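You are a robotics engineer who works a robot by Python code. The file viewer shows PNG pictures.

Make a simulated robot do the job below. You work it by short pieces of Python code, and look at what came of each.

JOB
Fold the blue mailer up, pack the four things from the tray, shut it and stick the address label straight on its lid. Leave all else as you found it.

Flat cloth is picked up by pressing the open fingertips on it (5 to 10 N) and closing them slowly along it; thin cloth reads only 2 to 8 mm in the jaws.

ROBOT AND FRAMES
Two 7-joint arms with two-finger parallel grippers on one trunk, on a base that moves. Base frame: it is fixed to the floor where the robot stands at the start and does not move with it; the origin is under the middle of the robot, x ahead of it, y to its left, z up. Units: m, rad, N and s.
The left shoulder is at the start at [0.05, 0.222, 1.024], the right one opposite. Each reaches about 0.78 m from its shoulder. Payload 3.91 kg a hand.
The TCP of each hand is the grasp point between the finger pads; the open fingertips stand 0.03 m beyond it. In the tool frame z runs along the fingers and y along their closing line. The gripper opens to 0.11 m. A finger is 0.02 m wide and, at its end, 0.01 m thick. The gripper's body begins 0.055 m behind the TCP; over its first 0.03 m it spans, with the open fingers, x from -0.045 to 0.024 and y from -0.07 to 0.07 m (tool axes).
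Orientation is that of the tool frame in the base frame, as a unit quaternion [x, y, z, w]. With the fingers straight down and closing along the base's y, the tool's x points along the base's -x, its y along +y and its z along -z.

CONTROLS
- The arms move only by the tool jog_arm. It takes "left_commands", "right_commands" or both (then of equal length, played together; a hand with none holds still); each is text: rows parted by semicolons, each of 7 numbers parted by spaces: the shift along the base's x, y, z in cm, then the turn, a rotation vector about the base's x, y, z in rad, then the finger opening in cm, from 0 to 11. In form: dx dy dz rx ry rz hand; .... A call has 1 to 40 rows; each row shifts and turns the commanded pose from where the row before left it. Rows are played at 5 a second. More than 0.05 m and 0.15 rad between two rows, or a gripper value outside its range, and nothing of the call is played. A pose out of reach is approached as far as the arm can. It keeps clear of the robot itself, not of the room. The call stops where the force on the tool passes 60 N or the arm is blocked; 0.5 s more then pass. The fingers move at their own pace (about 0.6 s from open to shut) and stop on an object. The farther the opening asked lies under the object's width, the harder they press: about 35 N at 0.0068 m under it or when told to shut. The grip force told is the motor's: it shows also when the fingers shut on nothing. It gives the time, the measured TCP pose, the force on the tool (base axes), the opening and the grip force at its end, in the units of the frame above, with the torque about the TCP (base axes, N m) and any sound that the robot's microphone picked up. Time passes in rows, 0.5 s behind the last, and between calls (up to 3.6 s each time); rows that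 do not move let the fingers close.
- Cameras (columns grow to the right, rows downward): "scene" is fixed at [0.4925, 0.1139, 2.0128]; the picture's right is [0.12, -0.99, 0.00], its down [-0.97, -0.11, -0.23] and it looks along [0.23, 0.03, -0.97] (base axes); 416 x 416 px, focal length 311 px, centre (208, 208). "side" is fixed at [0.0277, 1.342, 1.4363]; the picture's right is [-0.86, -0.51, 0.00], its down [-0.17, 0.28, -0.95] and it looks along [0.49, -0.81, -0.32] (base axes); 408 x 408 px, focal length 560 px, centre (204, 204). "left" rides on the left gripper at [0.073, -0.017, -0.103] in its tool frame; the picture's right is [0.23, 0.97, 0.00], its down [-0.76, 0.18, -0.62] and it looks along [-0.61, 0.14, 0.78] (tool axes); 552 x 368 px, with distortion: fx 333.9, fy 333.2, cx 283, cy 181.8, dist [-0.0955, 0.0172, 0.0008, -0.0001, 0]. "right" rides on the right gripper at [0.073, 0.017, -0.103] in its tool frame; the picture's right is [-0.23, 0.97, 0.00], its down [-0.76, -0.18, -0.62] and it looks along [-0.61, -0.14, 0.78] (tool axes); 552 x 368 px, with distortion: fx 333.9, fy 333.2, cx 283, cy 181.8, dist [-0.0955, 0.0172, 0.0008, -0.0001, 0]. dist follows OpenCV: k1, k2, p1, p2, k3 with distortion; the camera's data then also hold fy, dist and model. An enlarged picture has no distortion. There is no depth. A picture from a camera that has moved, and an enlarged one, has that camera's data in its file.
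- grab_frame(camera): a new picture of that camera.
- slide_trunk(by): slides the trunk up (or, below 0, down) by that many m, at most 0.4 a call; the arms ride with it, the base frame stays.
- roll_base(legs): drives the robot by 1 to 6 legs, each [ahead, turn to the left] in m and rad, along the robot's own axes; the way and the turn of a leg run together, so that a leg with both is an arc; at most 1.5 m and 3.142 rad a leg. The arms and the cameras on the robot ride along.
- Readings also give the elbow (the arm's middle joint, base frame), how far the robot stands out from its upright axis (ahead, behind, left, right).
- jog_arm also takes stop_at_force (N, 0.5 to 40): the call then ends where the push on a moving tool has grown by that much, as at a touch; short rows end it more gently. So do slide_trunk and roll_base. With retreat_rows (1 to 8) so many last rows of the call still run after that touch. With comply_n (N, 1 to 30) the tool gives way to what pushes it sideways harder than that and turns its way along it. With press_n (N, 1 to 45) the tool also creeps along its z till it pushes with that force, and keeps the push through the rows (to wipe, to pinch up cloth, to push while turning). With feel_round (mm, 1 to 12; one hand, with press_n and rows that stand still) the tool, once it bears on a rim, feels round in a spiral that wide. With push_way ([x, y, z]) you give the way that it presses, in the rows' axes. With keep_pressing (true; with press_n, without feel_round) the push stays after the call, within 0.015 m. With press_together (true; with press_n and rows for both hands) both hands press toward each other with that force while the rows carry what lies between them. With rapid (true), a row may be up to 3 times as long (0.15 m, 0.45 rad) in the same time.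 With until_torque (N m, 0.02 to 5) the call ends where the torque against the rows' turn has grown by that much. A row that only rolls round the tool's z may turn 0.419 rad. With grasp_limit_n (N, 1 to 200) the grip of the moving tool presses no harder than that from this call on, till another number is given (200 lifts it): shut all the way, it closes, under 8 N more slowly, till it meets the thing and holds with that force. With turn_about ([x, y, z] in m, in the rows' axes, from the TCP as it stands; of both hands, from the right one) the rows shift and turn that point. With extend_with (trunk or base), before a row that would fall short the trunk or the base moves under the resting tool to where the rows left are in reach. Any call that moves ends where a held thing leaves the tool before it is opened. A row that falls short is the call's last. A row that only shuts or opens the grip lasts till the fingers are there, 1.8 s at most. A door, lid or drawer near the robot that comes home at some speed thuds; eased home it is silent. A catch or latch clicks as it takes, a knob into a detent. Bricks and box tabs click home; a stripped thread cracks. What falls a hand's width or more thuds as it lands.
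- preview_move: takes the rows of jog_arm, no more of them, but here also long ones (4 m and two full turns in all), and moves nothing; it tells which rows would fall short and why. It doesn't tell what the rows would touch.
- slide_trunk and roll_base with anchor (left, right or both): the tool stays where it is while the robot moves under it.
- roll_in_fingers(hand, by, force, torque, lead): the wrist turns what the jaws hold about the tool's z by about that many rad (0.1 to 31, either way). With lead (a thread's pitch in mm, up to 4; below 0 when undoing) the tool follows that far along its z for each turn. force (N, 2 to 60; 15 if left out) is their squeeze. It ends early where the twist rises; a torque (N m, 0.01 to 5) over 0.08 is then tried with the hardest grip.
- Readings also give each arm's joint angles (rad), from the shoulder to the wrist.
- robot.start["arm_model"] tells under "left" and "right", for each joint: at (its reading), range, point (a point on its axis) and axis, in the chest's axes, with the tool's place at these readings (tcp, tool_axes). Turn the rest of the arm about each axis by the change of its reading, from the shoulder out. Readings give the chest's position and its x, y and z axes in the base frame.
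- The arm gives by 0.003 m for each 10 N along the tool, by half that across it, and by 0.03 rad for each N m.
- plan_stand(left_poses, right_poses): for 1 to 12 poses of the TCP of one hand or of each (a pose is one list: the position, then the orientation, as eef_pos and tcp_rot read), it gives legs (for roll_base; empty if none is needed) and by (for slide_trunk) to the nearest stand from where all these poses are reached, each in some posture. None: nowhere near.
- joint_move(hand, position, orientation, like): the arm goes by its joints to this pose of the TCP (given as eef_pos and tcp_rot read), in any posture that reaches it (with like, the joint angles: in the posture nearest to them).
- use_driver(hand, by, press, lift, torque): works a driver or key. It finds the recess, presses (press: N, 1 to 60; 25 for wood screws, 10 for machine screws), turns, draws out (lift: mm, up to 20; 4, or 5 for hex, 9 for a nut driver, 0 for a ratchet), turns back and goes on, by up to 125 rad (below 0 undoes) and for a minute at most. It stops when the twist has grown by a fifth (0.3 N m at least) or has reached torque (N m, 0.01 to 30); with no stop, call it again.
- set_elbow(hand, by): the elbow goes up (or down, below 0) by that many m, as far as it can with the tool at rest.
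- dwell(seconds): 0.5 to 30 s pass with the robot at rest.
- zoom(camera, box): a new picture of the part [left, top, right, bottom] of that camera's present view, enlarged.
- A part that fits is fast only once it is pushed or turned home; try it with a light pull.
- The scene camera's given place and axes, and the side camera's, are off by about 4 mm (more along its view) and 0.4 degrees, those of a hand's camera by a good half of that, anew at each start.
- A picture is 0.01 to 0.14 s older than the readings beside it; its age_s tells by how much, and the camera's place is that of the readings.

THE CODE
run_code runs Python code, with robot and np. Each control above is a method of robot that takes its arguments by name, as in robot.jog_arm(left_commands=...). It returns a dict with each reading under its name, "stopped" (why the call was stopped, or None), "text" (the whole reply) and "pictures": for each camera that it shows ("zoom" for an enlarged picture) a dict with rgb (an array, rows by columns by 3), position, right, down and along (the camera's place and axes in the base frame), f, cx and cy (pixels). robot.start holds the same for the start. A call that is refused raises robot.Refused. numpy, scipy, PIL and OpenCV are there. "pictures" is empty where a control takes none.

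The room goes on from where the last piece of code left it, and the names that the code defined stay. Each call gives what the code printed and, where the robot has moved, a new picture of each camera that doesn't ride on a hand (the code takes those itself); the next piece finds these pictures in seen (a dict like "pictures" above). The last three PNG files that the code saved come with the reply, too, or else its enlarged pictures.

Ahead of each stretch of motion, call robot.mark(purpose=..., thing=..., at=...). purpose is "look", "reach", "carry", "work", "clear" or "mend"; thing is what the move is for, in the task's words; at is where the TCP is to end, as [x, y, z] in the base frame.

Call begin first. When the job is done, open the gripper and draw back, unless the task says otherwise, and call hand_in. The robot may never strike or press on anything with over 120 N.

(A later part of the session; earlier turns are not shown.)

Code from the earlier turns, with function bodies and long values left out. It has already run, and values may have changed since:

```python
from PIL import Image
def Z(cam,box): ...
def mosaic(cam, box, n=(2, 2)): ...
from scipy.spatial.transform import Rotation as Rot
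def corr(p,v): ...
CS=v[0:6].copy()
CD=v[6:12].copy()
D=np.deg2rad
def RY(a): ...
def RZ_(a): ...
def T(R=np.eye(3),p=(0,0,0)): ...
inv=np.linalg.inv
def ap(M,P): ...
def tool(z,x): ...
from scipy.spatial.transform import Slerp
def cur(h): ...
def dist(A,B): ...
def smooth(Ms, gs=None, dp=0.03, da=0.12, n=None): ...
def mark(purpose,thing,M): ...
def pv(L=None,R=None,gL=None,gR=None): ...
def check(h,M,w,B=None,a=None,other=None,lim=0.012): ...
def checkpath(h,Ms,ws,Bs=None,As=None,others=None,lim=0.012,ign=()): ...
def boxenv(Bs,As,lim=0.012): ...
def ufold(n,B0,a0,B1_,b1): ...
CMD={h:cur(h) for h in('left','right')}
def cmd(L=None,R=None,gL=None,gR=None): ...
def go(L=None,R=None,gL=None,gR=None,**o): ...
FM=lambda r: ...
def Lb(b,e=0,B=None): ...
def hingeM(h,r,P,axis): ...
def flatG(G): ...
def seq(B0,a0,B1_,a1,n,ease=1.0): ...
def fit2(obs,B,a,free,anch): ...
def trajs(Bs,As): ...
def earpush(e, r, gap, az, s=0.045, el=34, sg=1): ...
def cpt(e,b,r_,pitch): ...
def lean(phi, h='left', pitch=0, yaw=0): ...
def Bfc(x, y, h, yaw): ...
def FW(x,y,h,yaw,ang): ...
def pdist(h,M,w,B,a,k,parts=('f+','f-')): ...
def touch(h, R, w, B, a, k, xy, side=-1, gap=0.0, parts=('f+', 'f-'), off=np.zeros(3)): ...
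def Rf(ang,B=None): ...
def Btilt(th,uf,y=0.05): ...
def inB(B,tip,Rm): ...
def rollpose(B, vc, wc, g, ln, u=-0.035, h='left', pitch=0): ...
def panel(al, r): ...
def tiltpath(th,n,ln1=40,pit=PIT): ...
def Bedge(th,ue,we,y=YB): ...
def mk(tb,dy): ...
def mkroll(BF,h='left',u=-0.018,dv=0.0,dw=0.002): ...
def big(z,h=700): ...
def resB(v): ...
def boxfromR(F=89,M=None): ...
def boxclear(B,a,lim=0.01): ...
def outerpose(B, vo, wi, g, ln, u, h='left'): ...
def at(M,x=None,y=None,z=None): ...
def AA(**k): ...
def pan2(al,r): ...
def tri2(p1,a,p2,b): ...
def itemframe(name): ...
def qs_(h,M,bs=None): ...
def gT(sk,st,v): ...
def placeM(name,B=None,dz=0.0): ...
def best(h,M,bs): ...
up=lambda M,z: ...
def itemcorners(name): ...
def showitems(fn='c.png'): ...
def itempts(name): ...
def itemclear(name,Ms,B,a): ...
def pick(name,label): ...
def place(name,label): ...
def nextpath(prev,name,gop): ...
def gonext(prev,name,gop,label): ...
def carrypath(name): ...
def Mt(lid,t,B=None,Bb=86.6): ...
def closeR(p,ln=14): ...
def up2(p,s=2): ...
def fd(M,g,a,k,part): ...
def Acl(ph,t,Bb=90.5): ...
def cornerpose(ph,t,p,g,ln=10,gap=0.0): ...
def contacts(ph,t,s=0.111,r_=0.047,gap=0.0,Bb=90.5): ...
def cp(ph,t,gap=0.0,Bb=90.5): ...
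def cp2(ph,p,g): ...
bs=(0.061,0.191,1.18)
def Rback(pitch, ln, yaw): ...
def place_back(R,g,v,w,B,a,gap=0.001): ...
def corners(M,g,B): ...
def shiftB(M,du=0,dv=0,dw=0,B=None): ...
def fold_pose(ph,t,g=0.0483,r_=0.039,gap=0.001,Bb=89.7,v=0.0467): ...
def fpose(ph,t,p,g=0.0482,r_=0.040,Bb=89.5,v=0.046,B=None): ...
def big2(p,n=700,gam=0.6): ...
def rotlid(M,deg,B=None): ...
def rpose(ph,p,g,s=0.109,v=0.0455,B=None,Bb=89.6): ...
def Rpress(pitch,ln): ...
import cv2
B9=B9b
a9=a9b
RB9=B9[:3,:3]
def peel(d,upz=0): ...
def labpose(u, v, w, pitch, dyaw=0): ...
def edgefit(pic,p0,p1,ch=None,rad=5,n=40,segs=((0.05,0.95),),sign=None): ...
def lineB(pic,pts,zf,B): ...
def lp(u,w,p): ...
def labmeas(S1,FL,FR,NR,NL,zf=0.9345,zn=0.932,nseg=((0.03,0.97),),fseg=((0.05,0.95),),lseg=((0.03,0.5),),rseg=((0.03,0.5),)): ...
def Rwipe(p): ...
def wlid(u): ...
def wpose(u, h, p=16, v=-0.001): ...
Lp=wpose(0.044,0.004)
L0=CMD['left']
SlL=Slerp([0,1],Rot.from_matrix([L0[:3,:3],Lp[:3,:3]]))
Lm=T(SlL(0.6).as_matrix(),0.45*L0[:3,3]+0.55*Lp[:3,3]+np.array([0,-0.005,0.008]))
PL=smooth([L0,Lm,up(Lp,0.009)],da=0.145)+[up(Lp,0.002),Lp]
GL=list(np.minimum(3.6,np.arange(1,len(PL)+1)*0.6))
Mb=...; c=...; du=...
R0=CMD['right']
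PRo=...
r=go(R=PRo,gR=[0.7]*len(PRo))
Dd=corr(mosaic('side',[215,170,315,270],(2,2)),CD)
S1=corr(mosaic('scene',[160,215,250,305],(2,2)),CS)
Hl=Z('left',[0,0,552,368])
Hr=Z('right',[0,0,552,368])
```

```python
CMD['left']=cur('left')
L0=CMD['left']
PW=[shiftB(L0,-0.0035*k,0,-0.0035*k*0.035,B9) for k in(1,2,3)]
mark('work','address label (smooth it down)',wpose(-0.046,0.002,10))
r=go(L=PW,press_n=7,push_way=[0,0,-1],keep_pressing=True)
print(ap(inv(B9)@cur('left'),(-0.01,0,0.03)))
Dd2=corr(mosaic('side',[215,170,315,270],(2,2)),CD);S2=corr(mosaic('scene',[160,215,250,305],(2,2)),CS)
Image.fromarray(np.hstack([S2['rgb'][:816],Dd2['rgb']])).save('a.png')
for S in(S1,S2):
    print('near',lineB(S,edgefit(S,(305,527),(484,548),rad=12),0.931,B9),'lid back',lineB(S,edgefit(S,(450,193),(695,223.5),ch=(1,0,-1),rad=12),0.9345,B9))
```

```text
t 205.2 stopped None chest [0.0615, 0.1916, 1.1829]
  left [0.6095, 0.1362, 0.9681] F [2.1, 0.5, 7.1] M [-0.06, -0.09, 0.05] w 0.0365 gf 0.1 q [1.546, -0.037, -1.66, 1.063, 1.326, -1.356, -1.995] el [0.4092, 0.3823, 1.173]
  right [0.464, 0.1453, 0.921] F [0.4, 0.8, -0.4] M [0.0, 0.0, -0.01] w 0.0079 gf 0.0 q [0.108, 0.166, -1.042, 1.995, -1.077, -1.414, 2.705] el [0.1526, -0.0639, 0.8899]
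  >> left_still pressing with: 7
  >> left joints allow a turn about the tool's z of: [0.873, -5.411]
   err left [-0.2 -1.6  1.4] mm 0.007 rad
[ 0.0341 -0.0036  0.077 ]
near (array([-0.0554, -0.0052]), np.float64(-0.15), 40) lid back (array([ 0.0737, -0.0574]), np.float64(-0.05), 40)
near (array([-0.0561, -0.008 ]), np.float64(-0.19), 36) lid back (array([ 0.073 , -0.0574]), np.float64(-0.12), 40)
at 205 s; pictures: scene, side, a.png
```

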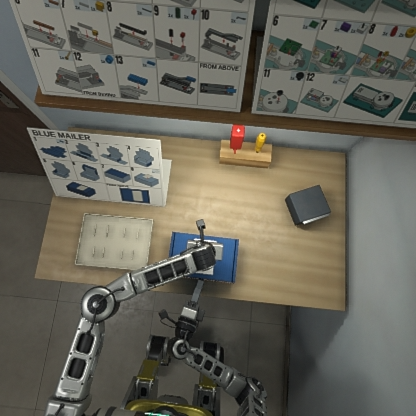

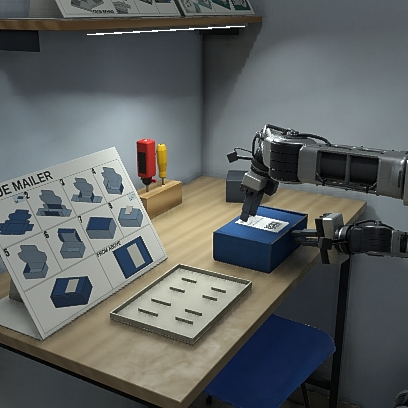

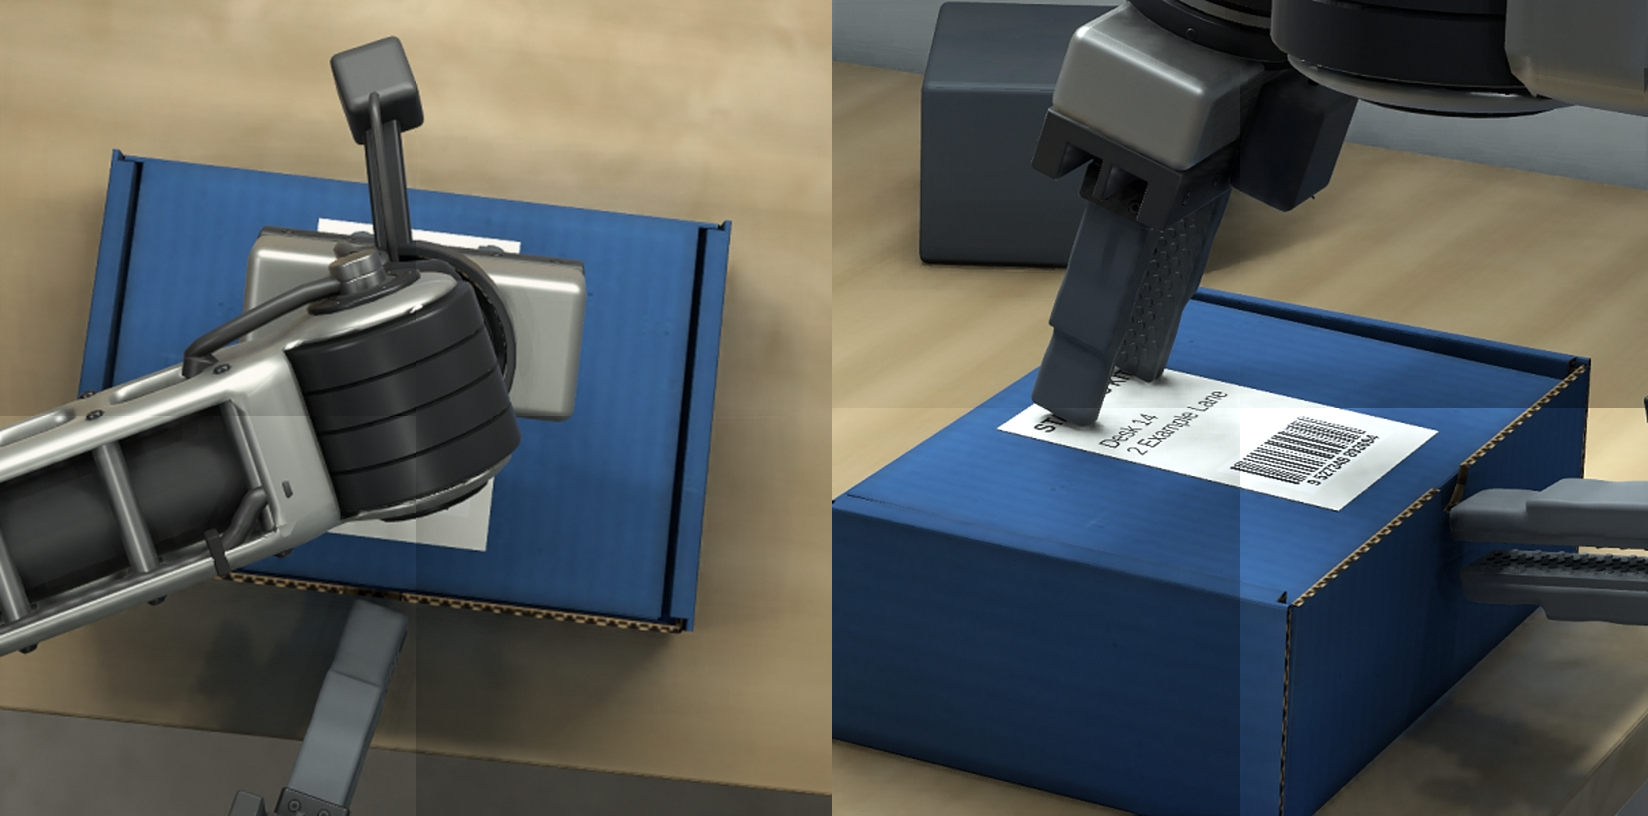

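```python
CMD['left']=cur('left')
L0=CMD['left'];N=15;tot=0.084
PW=[shiftB(L0,-tot*k/N,0.002*min(1,k/5),-tot*k/N*0.035,B9) for k in range(1,N+1)]+[None]
PW[-1]=PW[-2]
print(check('left',PW[-1],0.036,B9,a9,('right',cur('right'),0.008),0.015))
r=go(L=PW,press_n=7,push_way=[0,0,-1])
print(ap(inv(B9)@cur('left'),(-0.01,0,0.03)))
Dd2=corr(mosaic('side',[215,170,315,270],(2,2)),CD);S2=corr(mosaic('scene',[160,215,250,305],(2,2)),CS)
Image.fromarray(np.hstack([S2['rgb'][:816],Dd2['rgb']])).save('a.png')
Hl=Z('left',[0,0,552,368]);Hr=Z('right',[0,0,552,368])
Image.fromarray(cv2.resize(np.hstack([Hl['rgb'],Hr['rgb']]),None,fx=1.5,fy=1.5,interpolation=cv2.INTER_CUBIC)).save('b.png')
```

```text
{'f+:lid': 3, 'f-:lid': 3, 'f-:other f+': 28}
t 208.8 stopped None chest [0.0612, 0.1917, 1.1829]
  left [0.525, 0.1395, 0.9642] F [3.0, 0.7, 8.6] M [-0.11, -0.06, 0.03] w 0.0363 gf 0.1 q [1.552, 0.084, -1.669, 1.504, 1.269, -1.436, -1.679] el [0.4089, 0.4187, 1.1747]
  right [0.4613, 0.1449, 0.9194] F [-2.4, -0.6, 0.8] M [-0.01, -0.03, 0.03] w 0.0079 gf 0.2 q [0.106, 0.168, -1.044, 1.997, -1.08, -1.414, 2.705] el [0.1526, -0.0639, 0.8899]
  >> left joints allow a turn about the tool's z of: [1.222, -5.236]
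   err left [-0.5  1.5 -1. ] mm 0.002 rad
[-0.0505 -0.0001  0.0731]
at 209 s; pictures: scene, side, a.png, b.png
```

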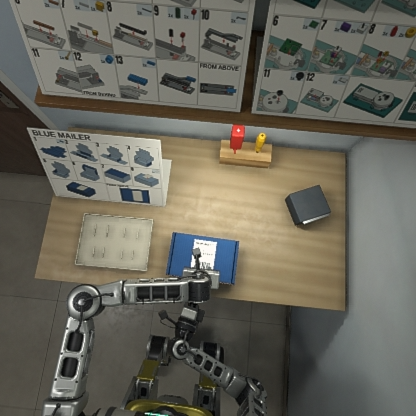

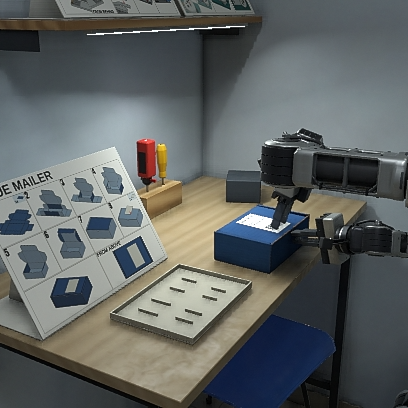

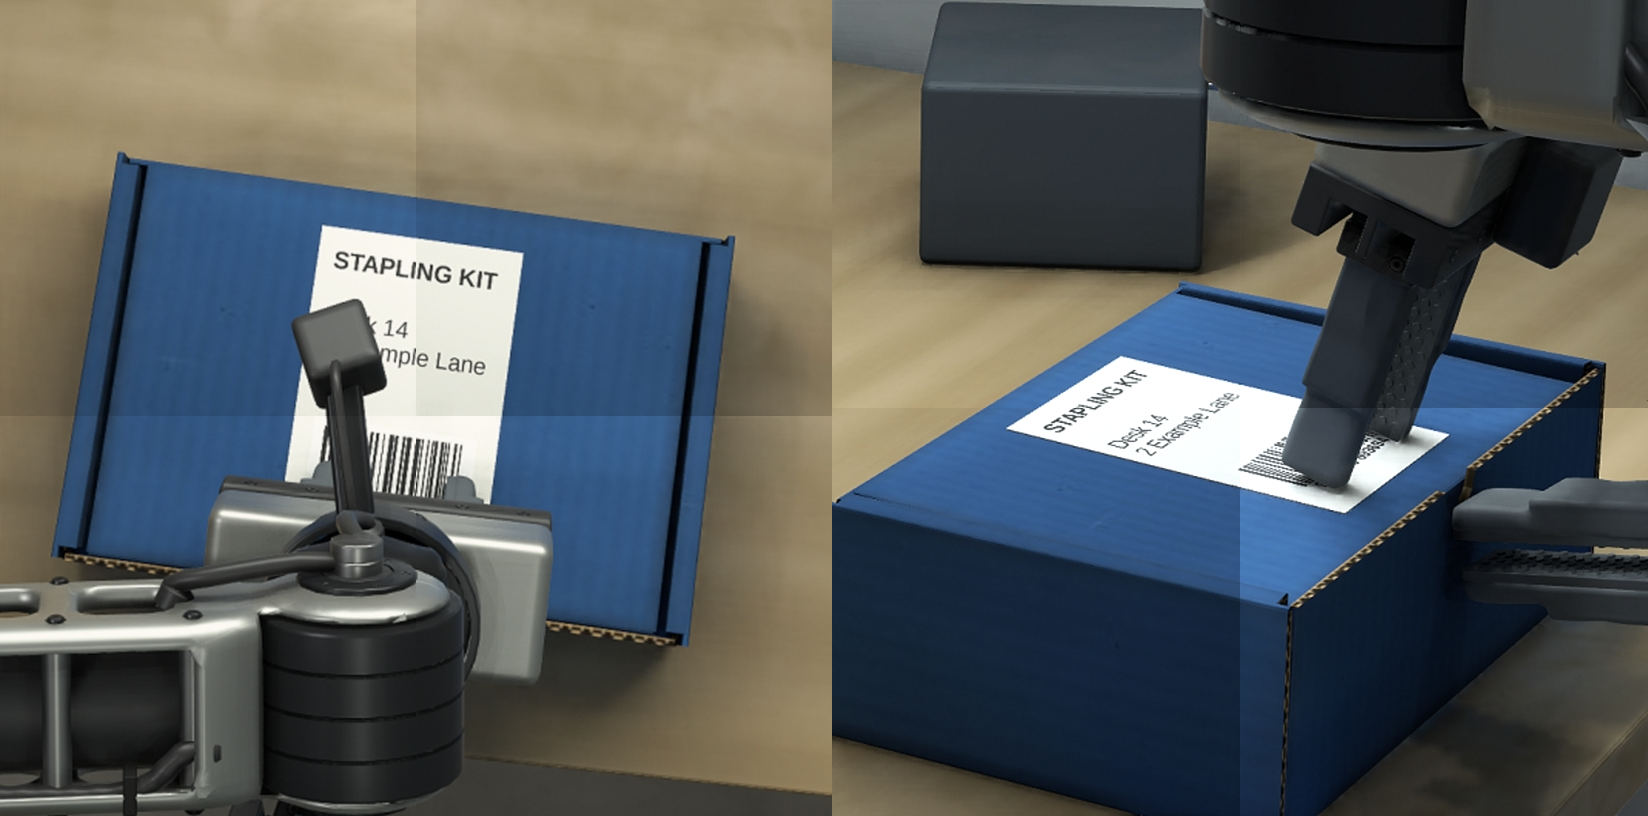

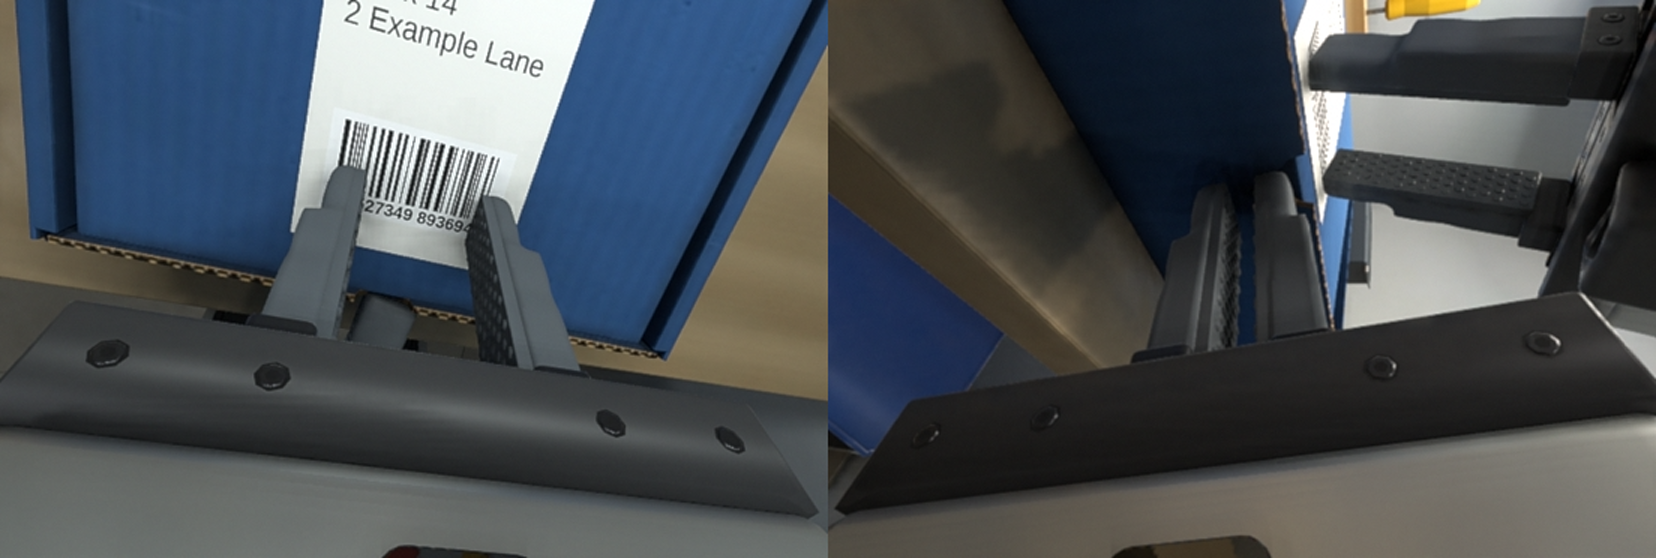

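```python
CMD['left']=cur('left');L0=CMD['left'];R0=CMD['right']
Lf=T(RY(D(-8))@L0[:3,:3],(0.485,0.28,1.075));Rf=T(RZ_(D(18))@R0[:3,:3],(0.43,-0.02,1.0))
n=8
PL=smooth([L0,up(L0,0.03),Lf],n=n-1);PL=[up(L0,0.008)]+PL
PR=smooth([R0,shiftB(R0,-0.022,-0.015,0.012,B9),Rf],n=n-1);PR=[shiftB(R0,-0.007,0,0.001,B9)]+PR
GL=[3.6,3.6,4.5,5.5,6.5,7.5,8,8];GR=[0.7,0.7,1.5,3,4.5,6,8,8]
checkpath('left',PL[1:],GL[1:],B9,a9,[('right',M,g/100) for M,g in zip(PR[1:],GR[1:])],0.02)
checkpath('right',PR[1:],GR[1:],B9,a9,None,0.02)
if pv(L=PL,R=PR,gL=GL,gR=GR):
    mark('clear','blue mailer',Lf)
    r=go(L=PL,R=PR,gL=GL,gR=GR)
    Dd2=corr(mosaic('side',[205,180,320,295],(2,2)),CD);S2=corr(mosaic('scene',[160,215,250,305],(2,2)),CS)
    Image.fromarray(np.hstack([S2['rgb'][:816],Dd2['rgb']])).save('a.png')
```

```text
clearance left (mm,row): {}
 clearance right (mm,row): {}
preview: right hand would fall short: row 7, 8 (row 7: joint 4 at its end (1 is at the shoulder); short by 0.024 m and 0.035 rad; the last pose is in reach with the trunk moved by 0.05 m; with extend_with the robot looks for a place from which the rows are in reach)
at 209 s; pictures: scene, side
```

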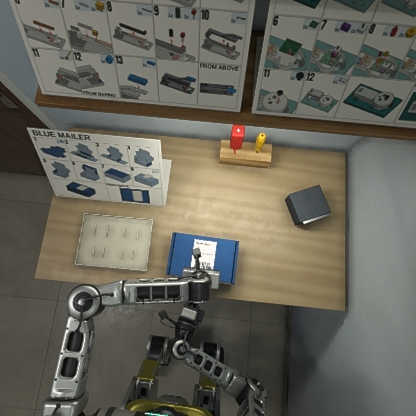

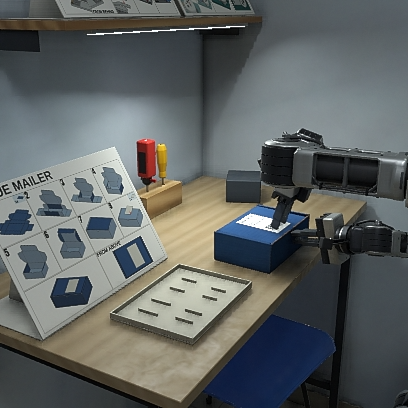

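```python
Rf=T(RZ_(D(8))@R0[:3,:3],(0.405,0.05,0.928))
PR=smooth([R0,shiftB(R0,-0.026,-0.015,0.004,B9),Rf],n=n-1);PR=[shiftB(R0,-0.006,0,0.001,B9)]+PR
GR=[0.7,0.7,1.5,2.5,4,5.5,7,8]
checkpath('left',PL[1:],GL[1:],B9,a9,[('right',M,g/100) for M,g in zip(PR[1:],GR[1:])],0.02)
checkpath('right',PR[1:],GR[1:],B9,a9,None,0.02)
if pv(L=PL,R=PR,gL=GL,gR=GR):
    mark('clear','blue mailer',Lf)
    r=go(L=PL,R=PR,gL=GL,gR=GR)
    Dd2=corr(mosaic('side',[205,180,320,295],(2,2)),CD);S2=corr(mosaic('scene',[160,215,250,305],(2,2)),CS)
    Image.fromarray(np.hstack([S2['rgb'][:816],Dd2['rgb']])).save('a.png')
```

```text
clearance left (mm,row): {}
 clearance right (mm,row): {'f+:F': (18, 1)}
preview: every row is in reach
t 210.9 stopped None chest [0.0617, 0.1913, 1.1807]
  left [0.4831, 0.2808, 1.0716] F [0.1, 0.6, 0.2] M [0.01, 0.0, 0.02] w 0.0794 gf 0.0 q [1.765, 0.599, -1.546, 2.086, 1.353, -1.576, -1.651] el [0.364, 0.5695, 1.2339]
  right [0.405, 0.051, 0.9288] F [-0.3, -0.1, -0.5] M [0.01, -0.03, 0.03] w 0.0797 gf 0.0 q [-0.038, 0.661, -1.038, 2.384, -0.986, -1.335, 2.824] el [0.1092, -0.1992, 0.9366]
  >> left joints allow a turn about the tool's z of: [1.396, -4.712]
  >> right joints allow a turn about the tool's z of: [0.175, -6.283]
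   err left [-1.9  0.8 -3.4] mm 0.003 rad
   err right [0.  1.  0.8] mm 0.006 rad
at 211 s; pictures: scene, side, a.png
```

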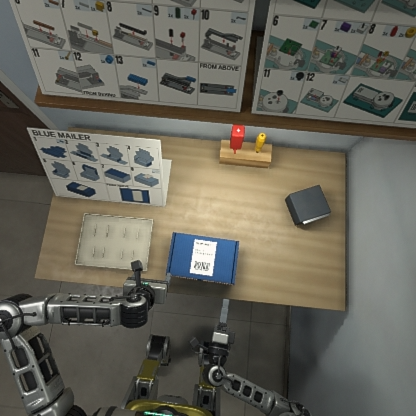

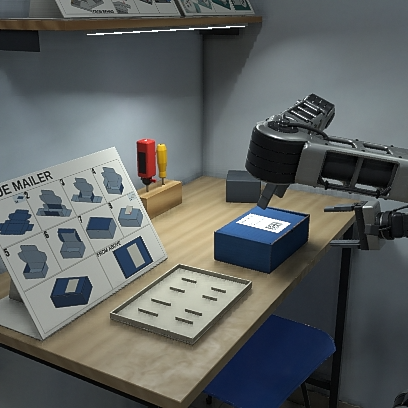

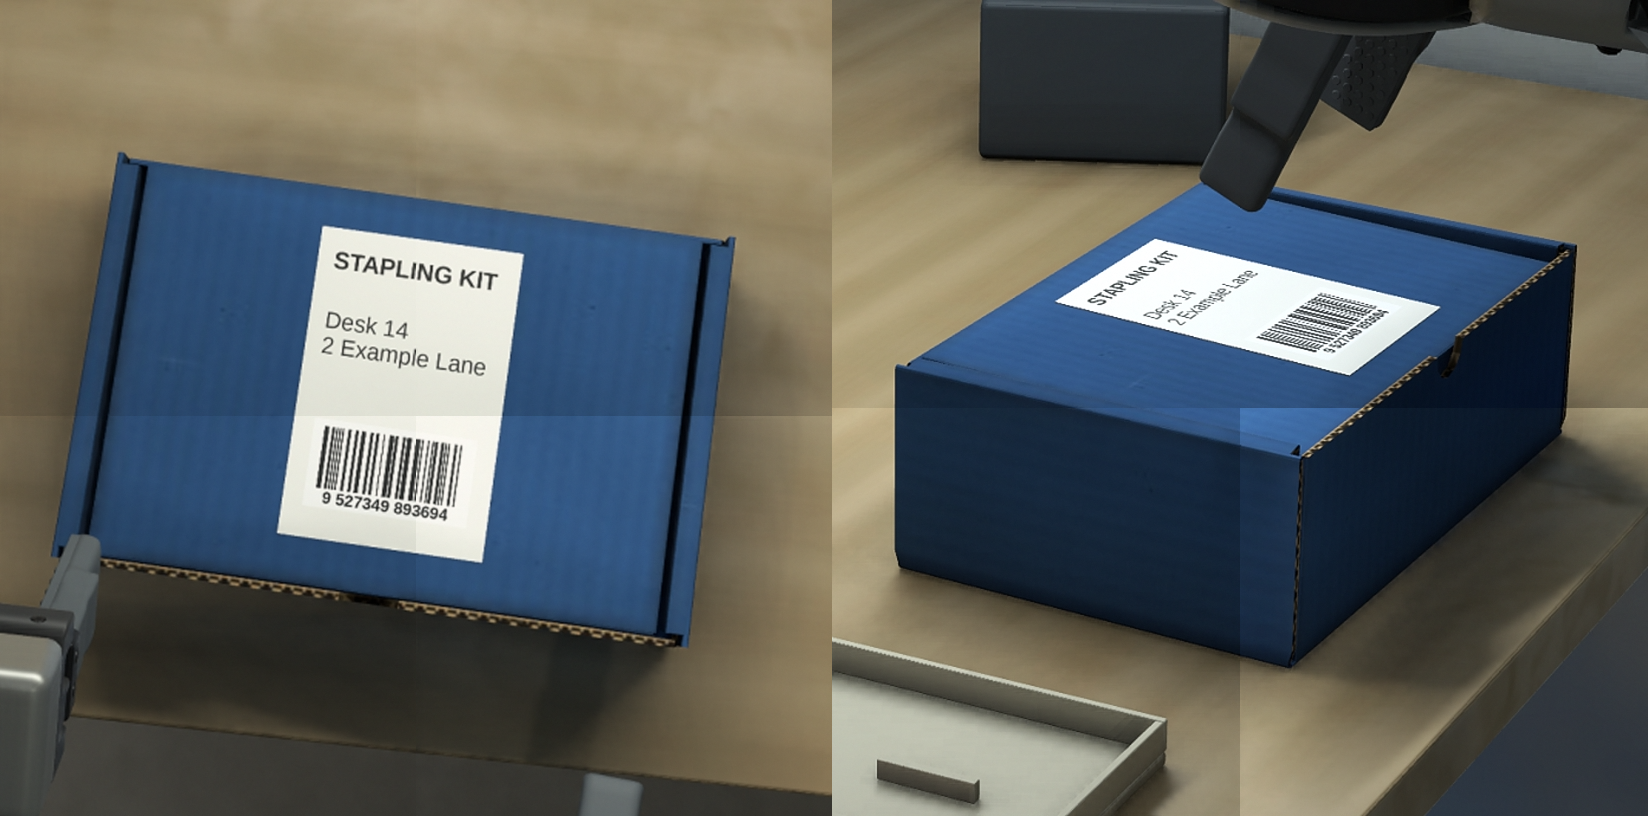

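```python
labmeas(S2,(323,226),(523,253),(482,563),(277,533),lseg=((0.03,0.97),),rseg=((0.03,0.97),),zf=0.933)
print('lid back',lineB(S2,edgefit(S2,(150,164),(700,238),ch=(1,0,-1)),0.9345,B9))
print('lid right',lineB(S2,edgefit(S2,(702,246),(657,630),ch=(0,0,1),sign=1),0.932,B9))
print('lid left',lineB(S2,edgefit(S2,(148,170),(94,530),ch=(0,0,1),sign=-1),0.932,B9))
s0=robot.start['pictures'];n1=robot.grab_frame(camera='scene')['pictures']['scene'];n2=robot.grab_frame(camera='side')['pictures']['side']
im=np.vstack([np.hstack([s0['scene']['rgb'][:408],s0['side']['rgb']]),np.hstack([n1['rgb'][:408],n2['rgb']])])
Image.fromarray(cv2.resize(im,None,fx=1.7,fy=1.7,interpolation=cv2.INTER_CUBIC)).save('a.png')
```

```text
near (array([-0.0595, -0.0002]), np.float64(-1.47), 40)
far (array([ 0.0546, -0.0029]), np.float64(-1.47), 40)
left (array([-0.0021,  0.0366]), np.float64(-1.34), 40)
right (array([-0.004 , -0.0394]), np.float64(-1.5), 40)
lid back (array([ 0.0697, -0.002 ]), np.float64(-1.38), 40)
lid right (array([-0.0073, -0.1053]), np.float64(-1.49), 40)
lid left (array([0.0012, 0.105 ]), np.float64(-1.08), 40)
at 211 s; pictures: a.png
```

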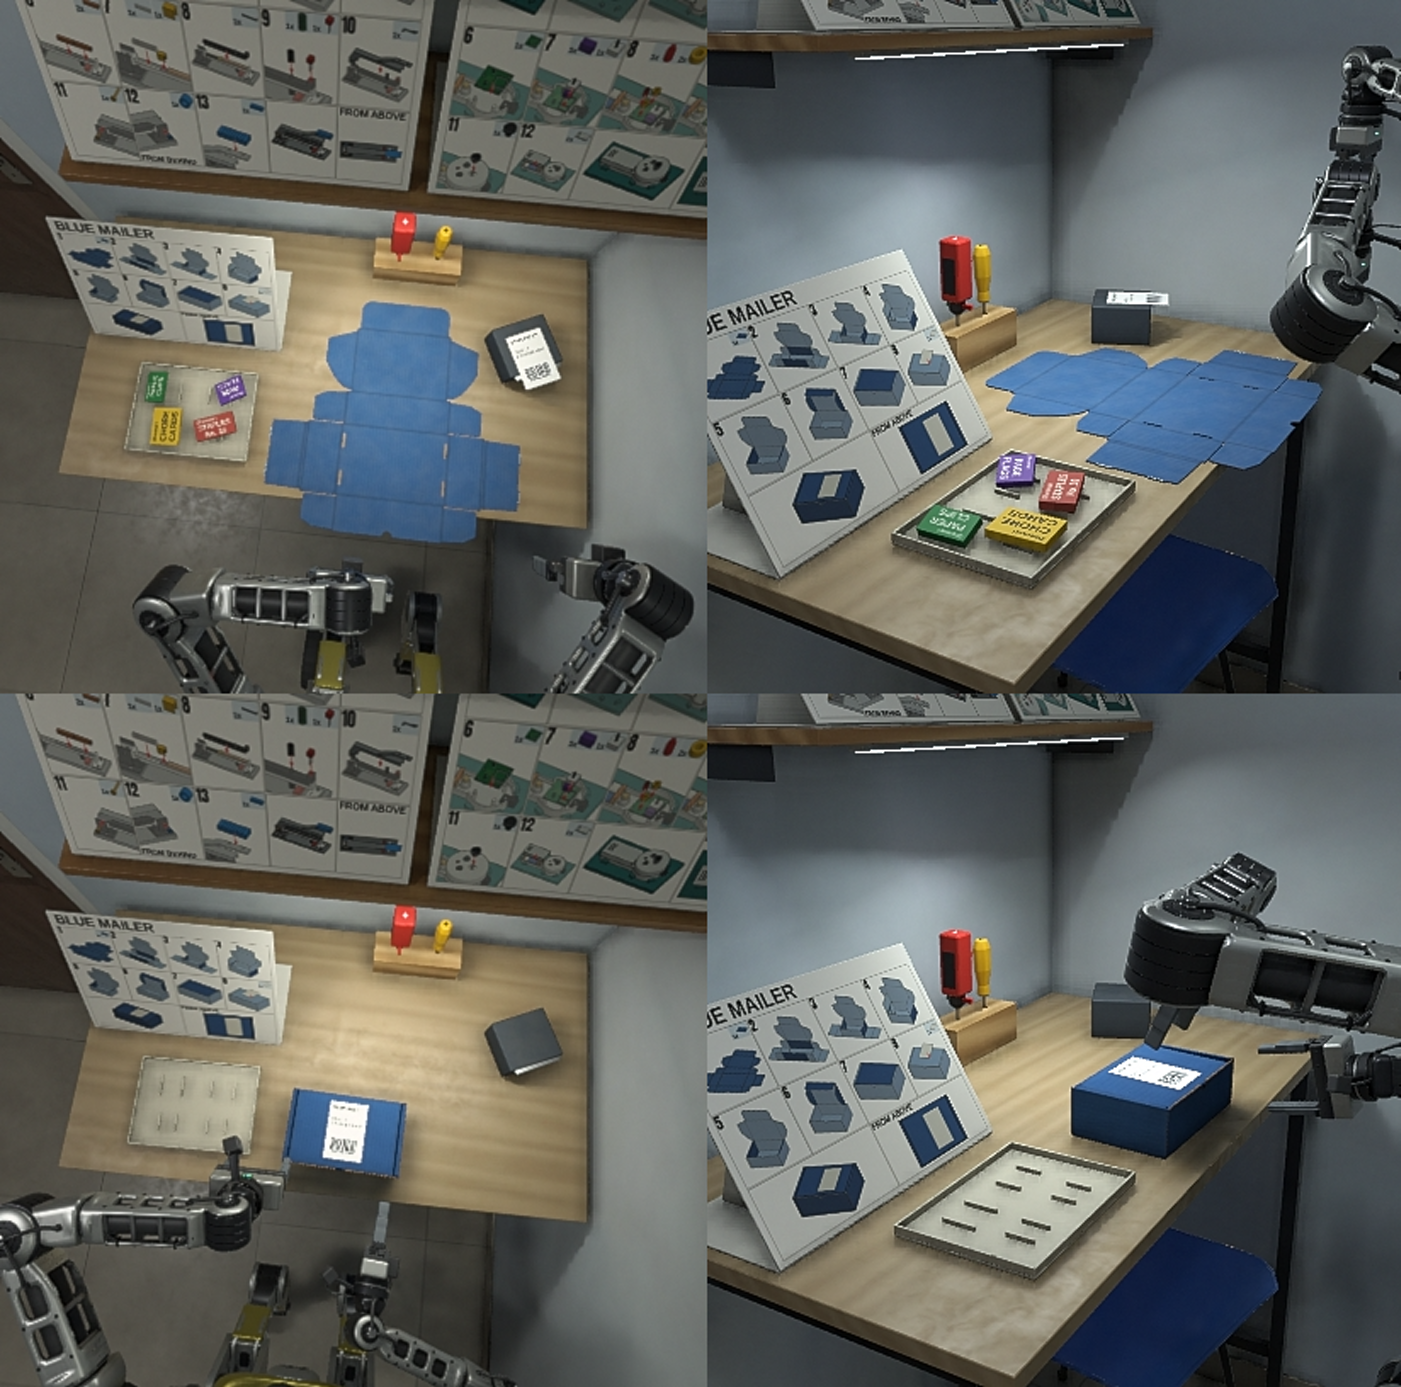

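Request:
hand_in()

```text
Handed in.
```

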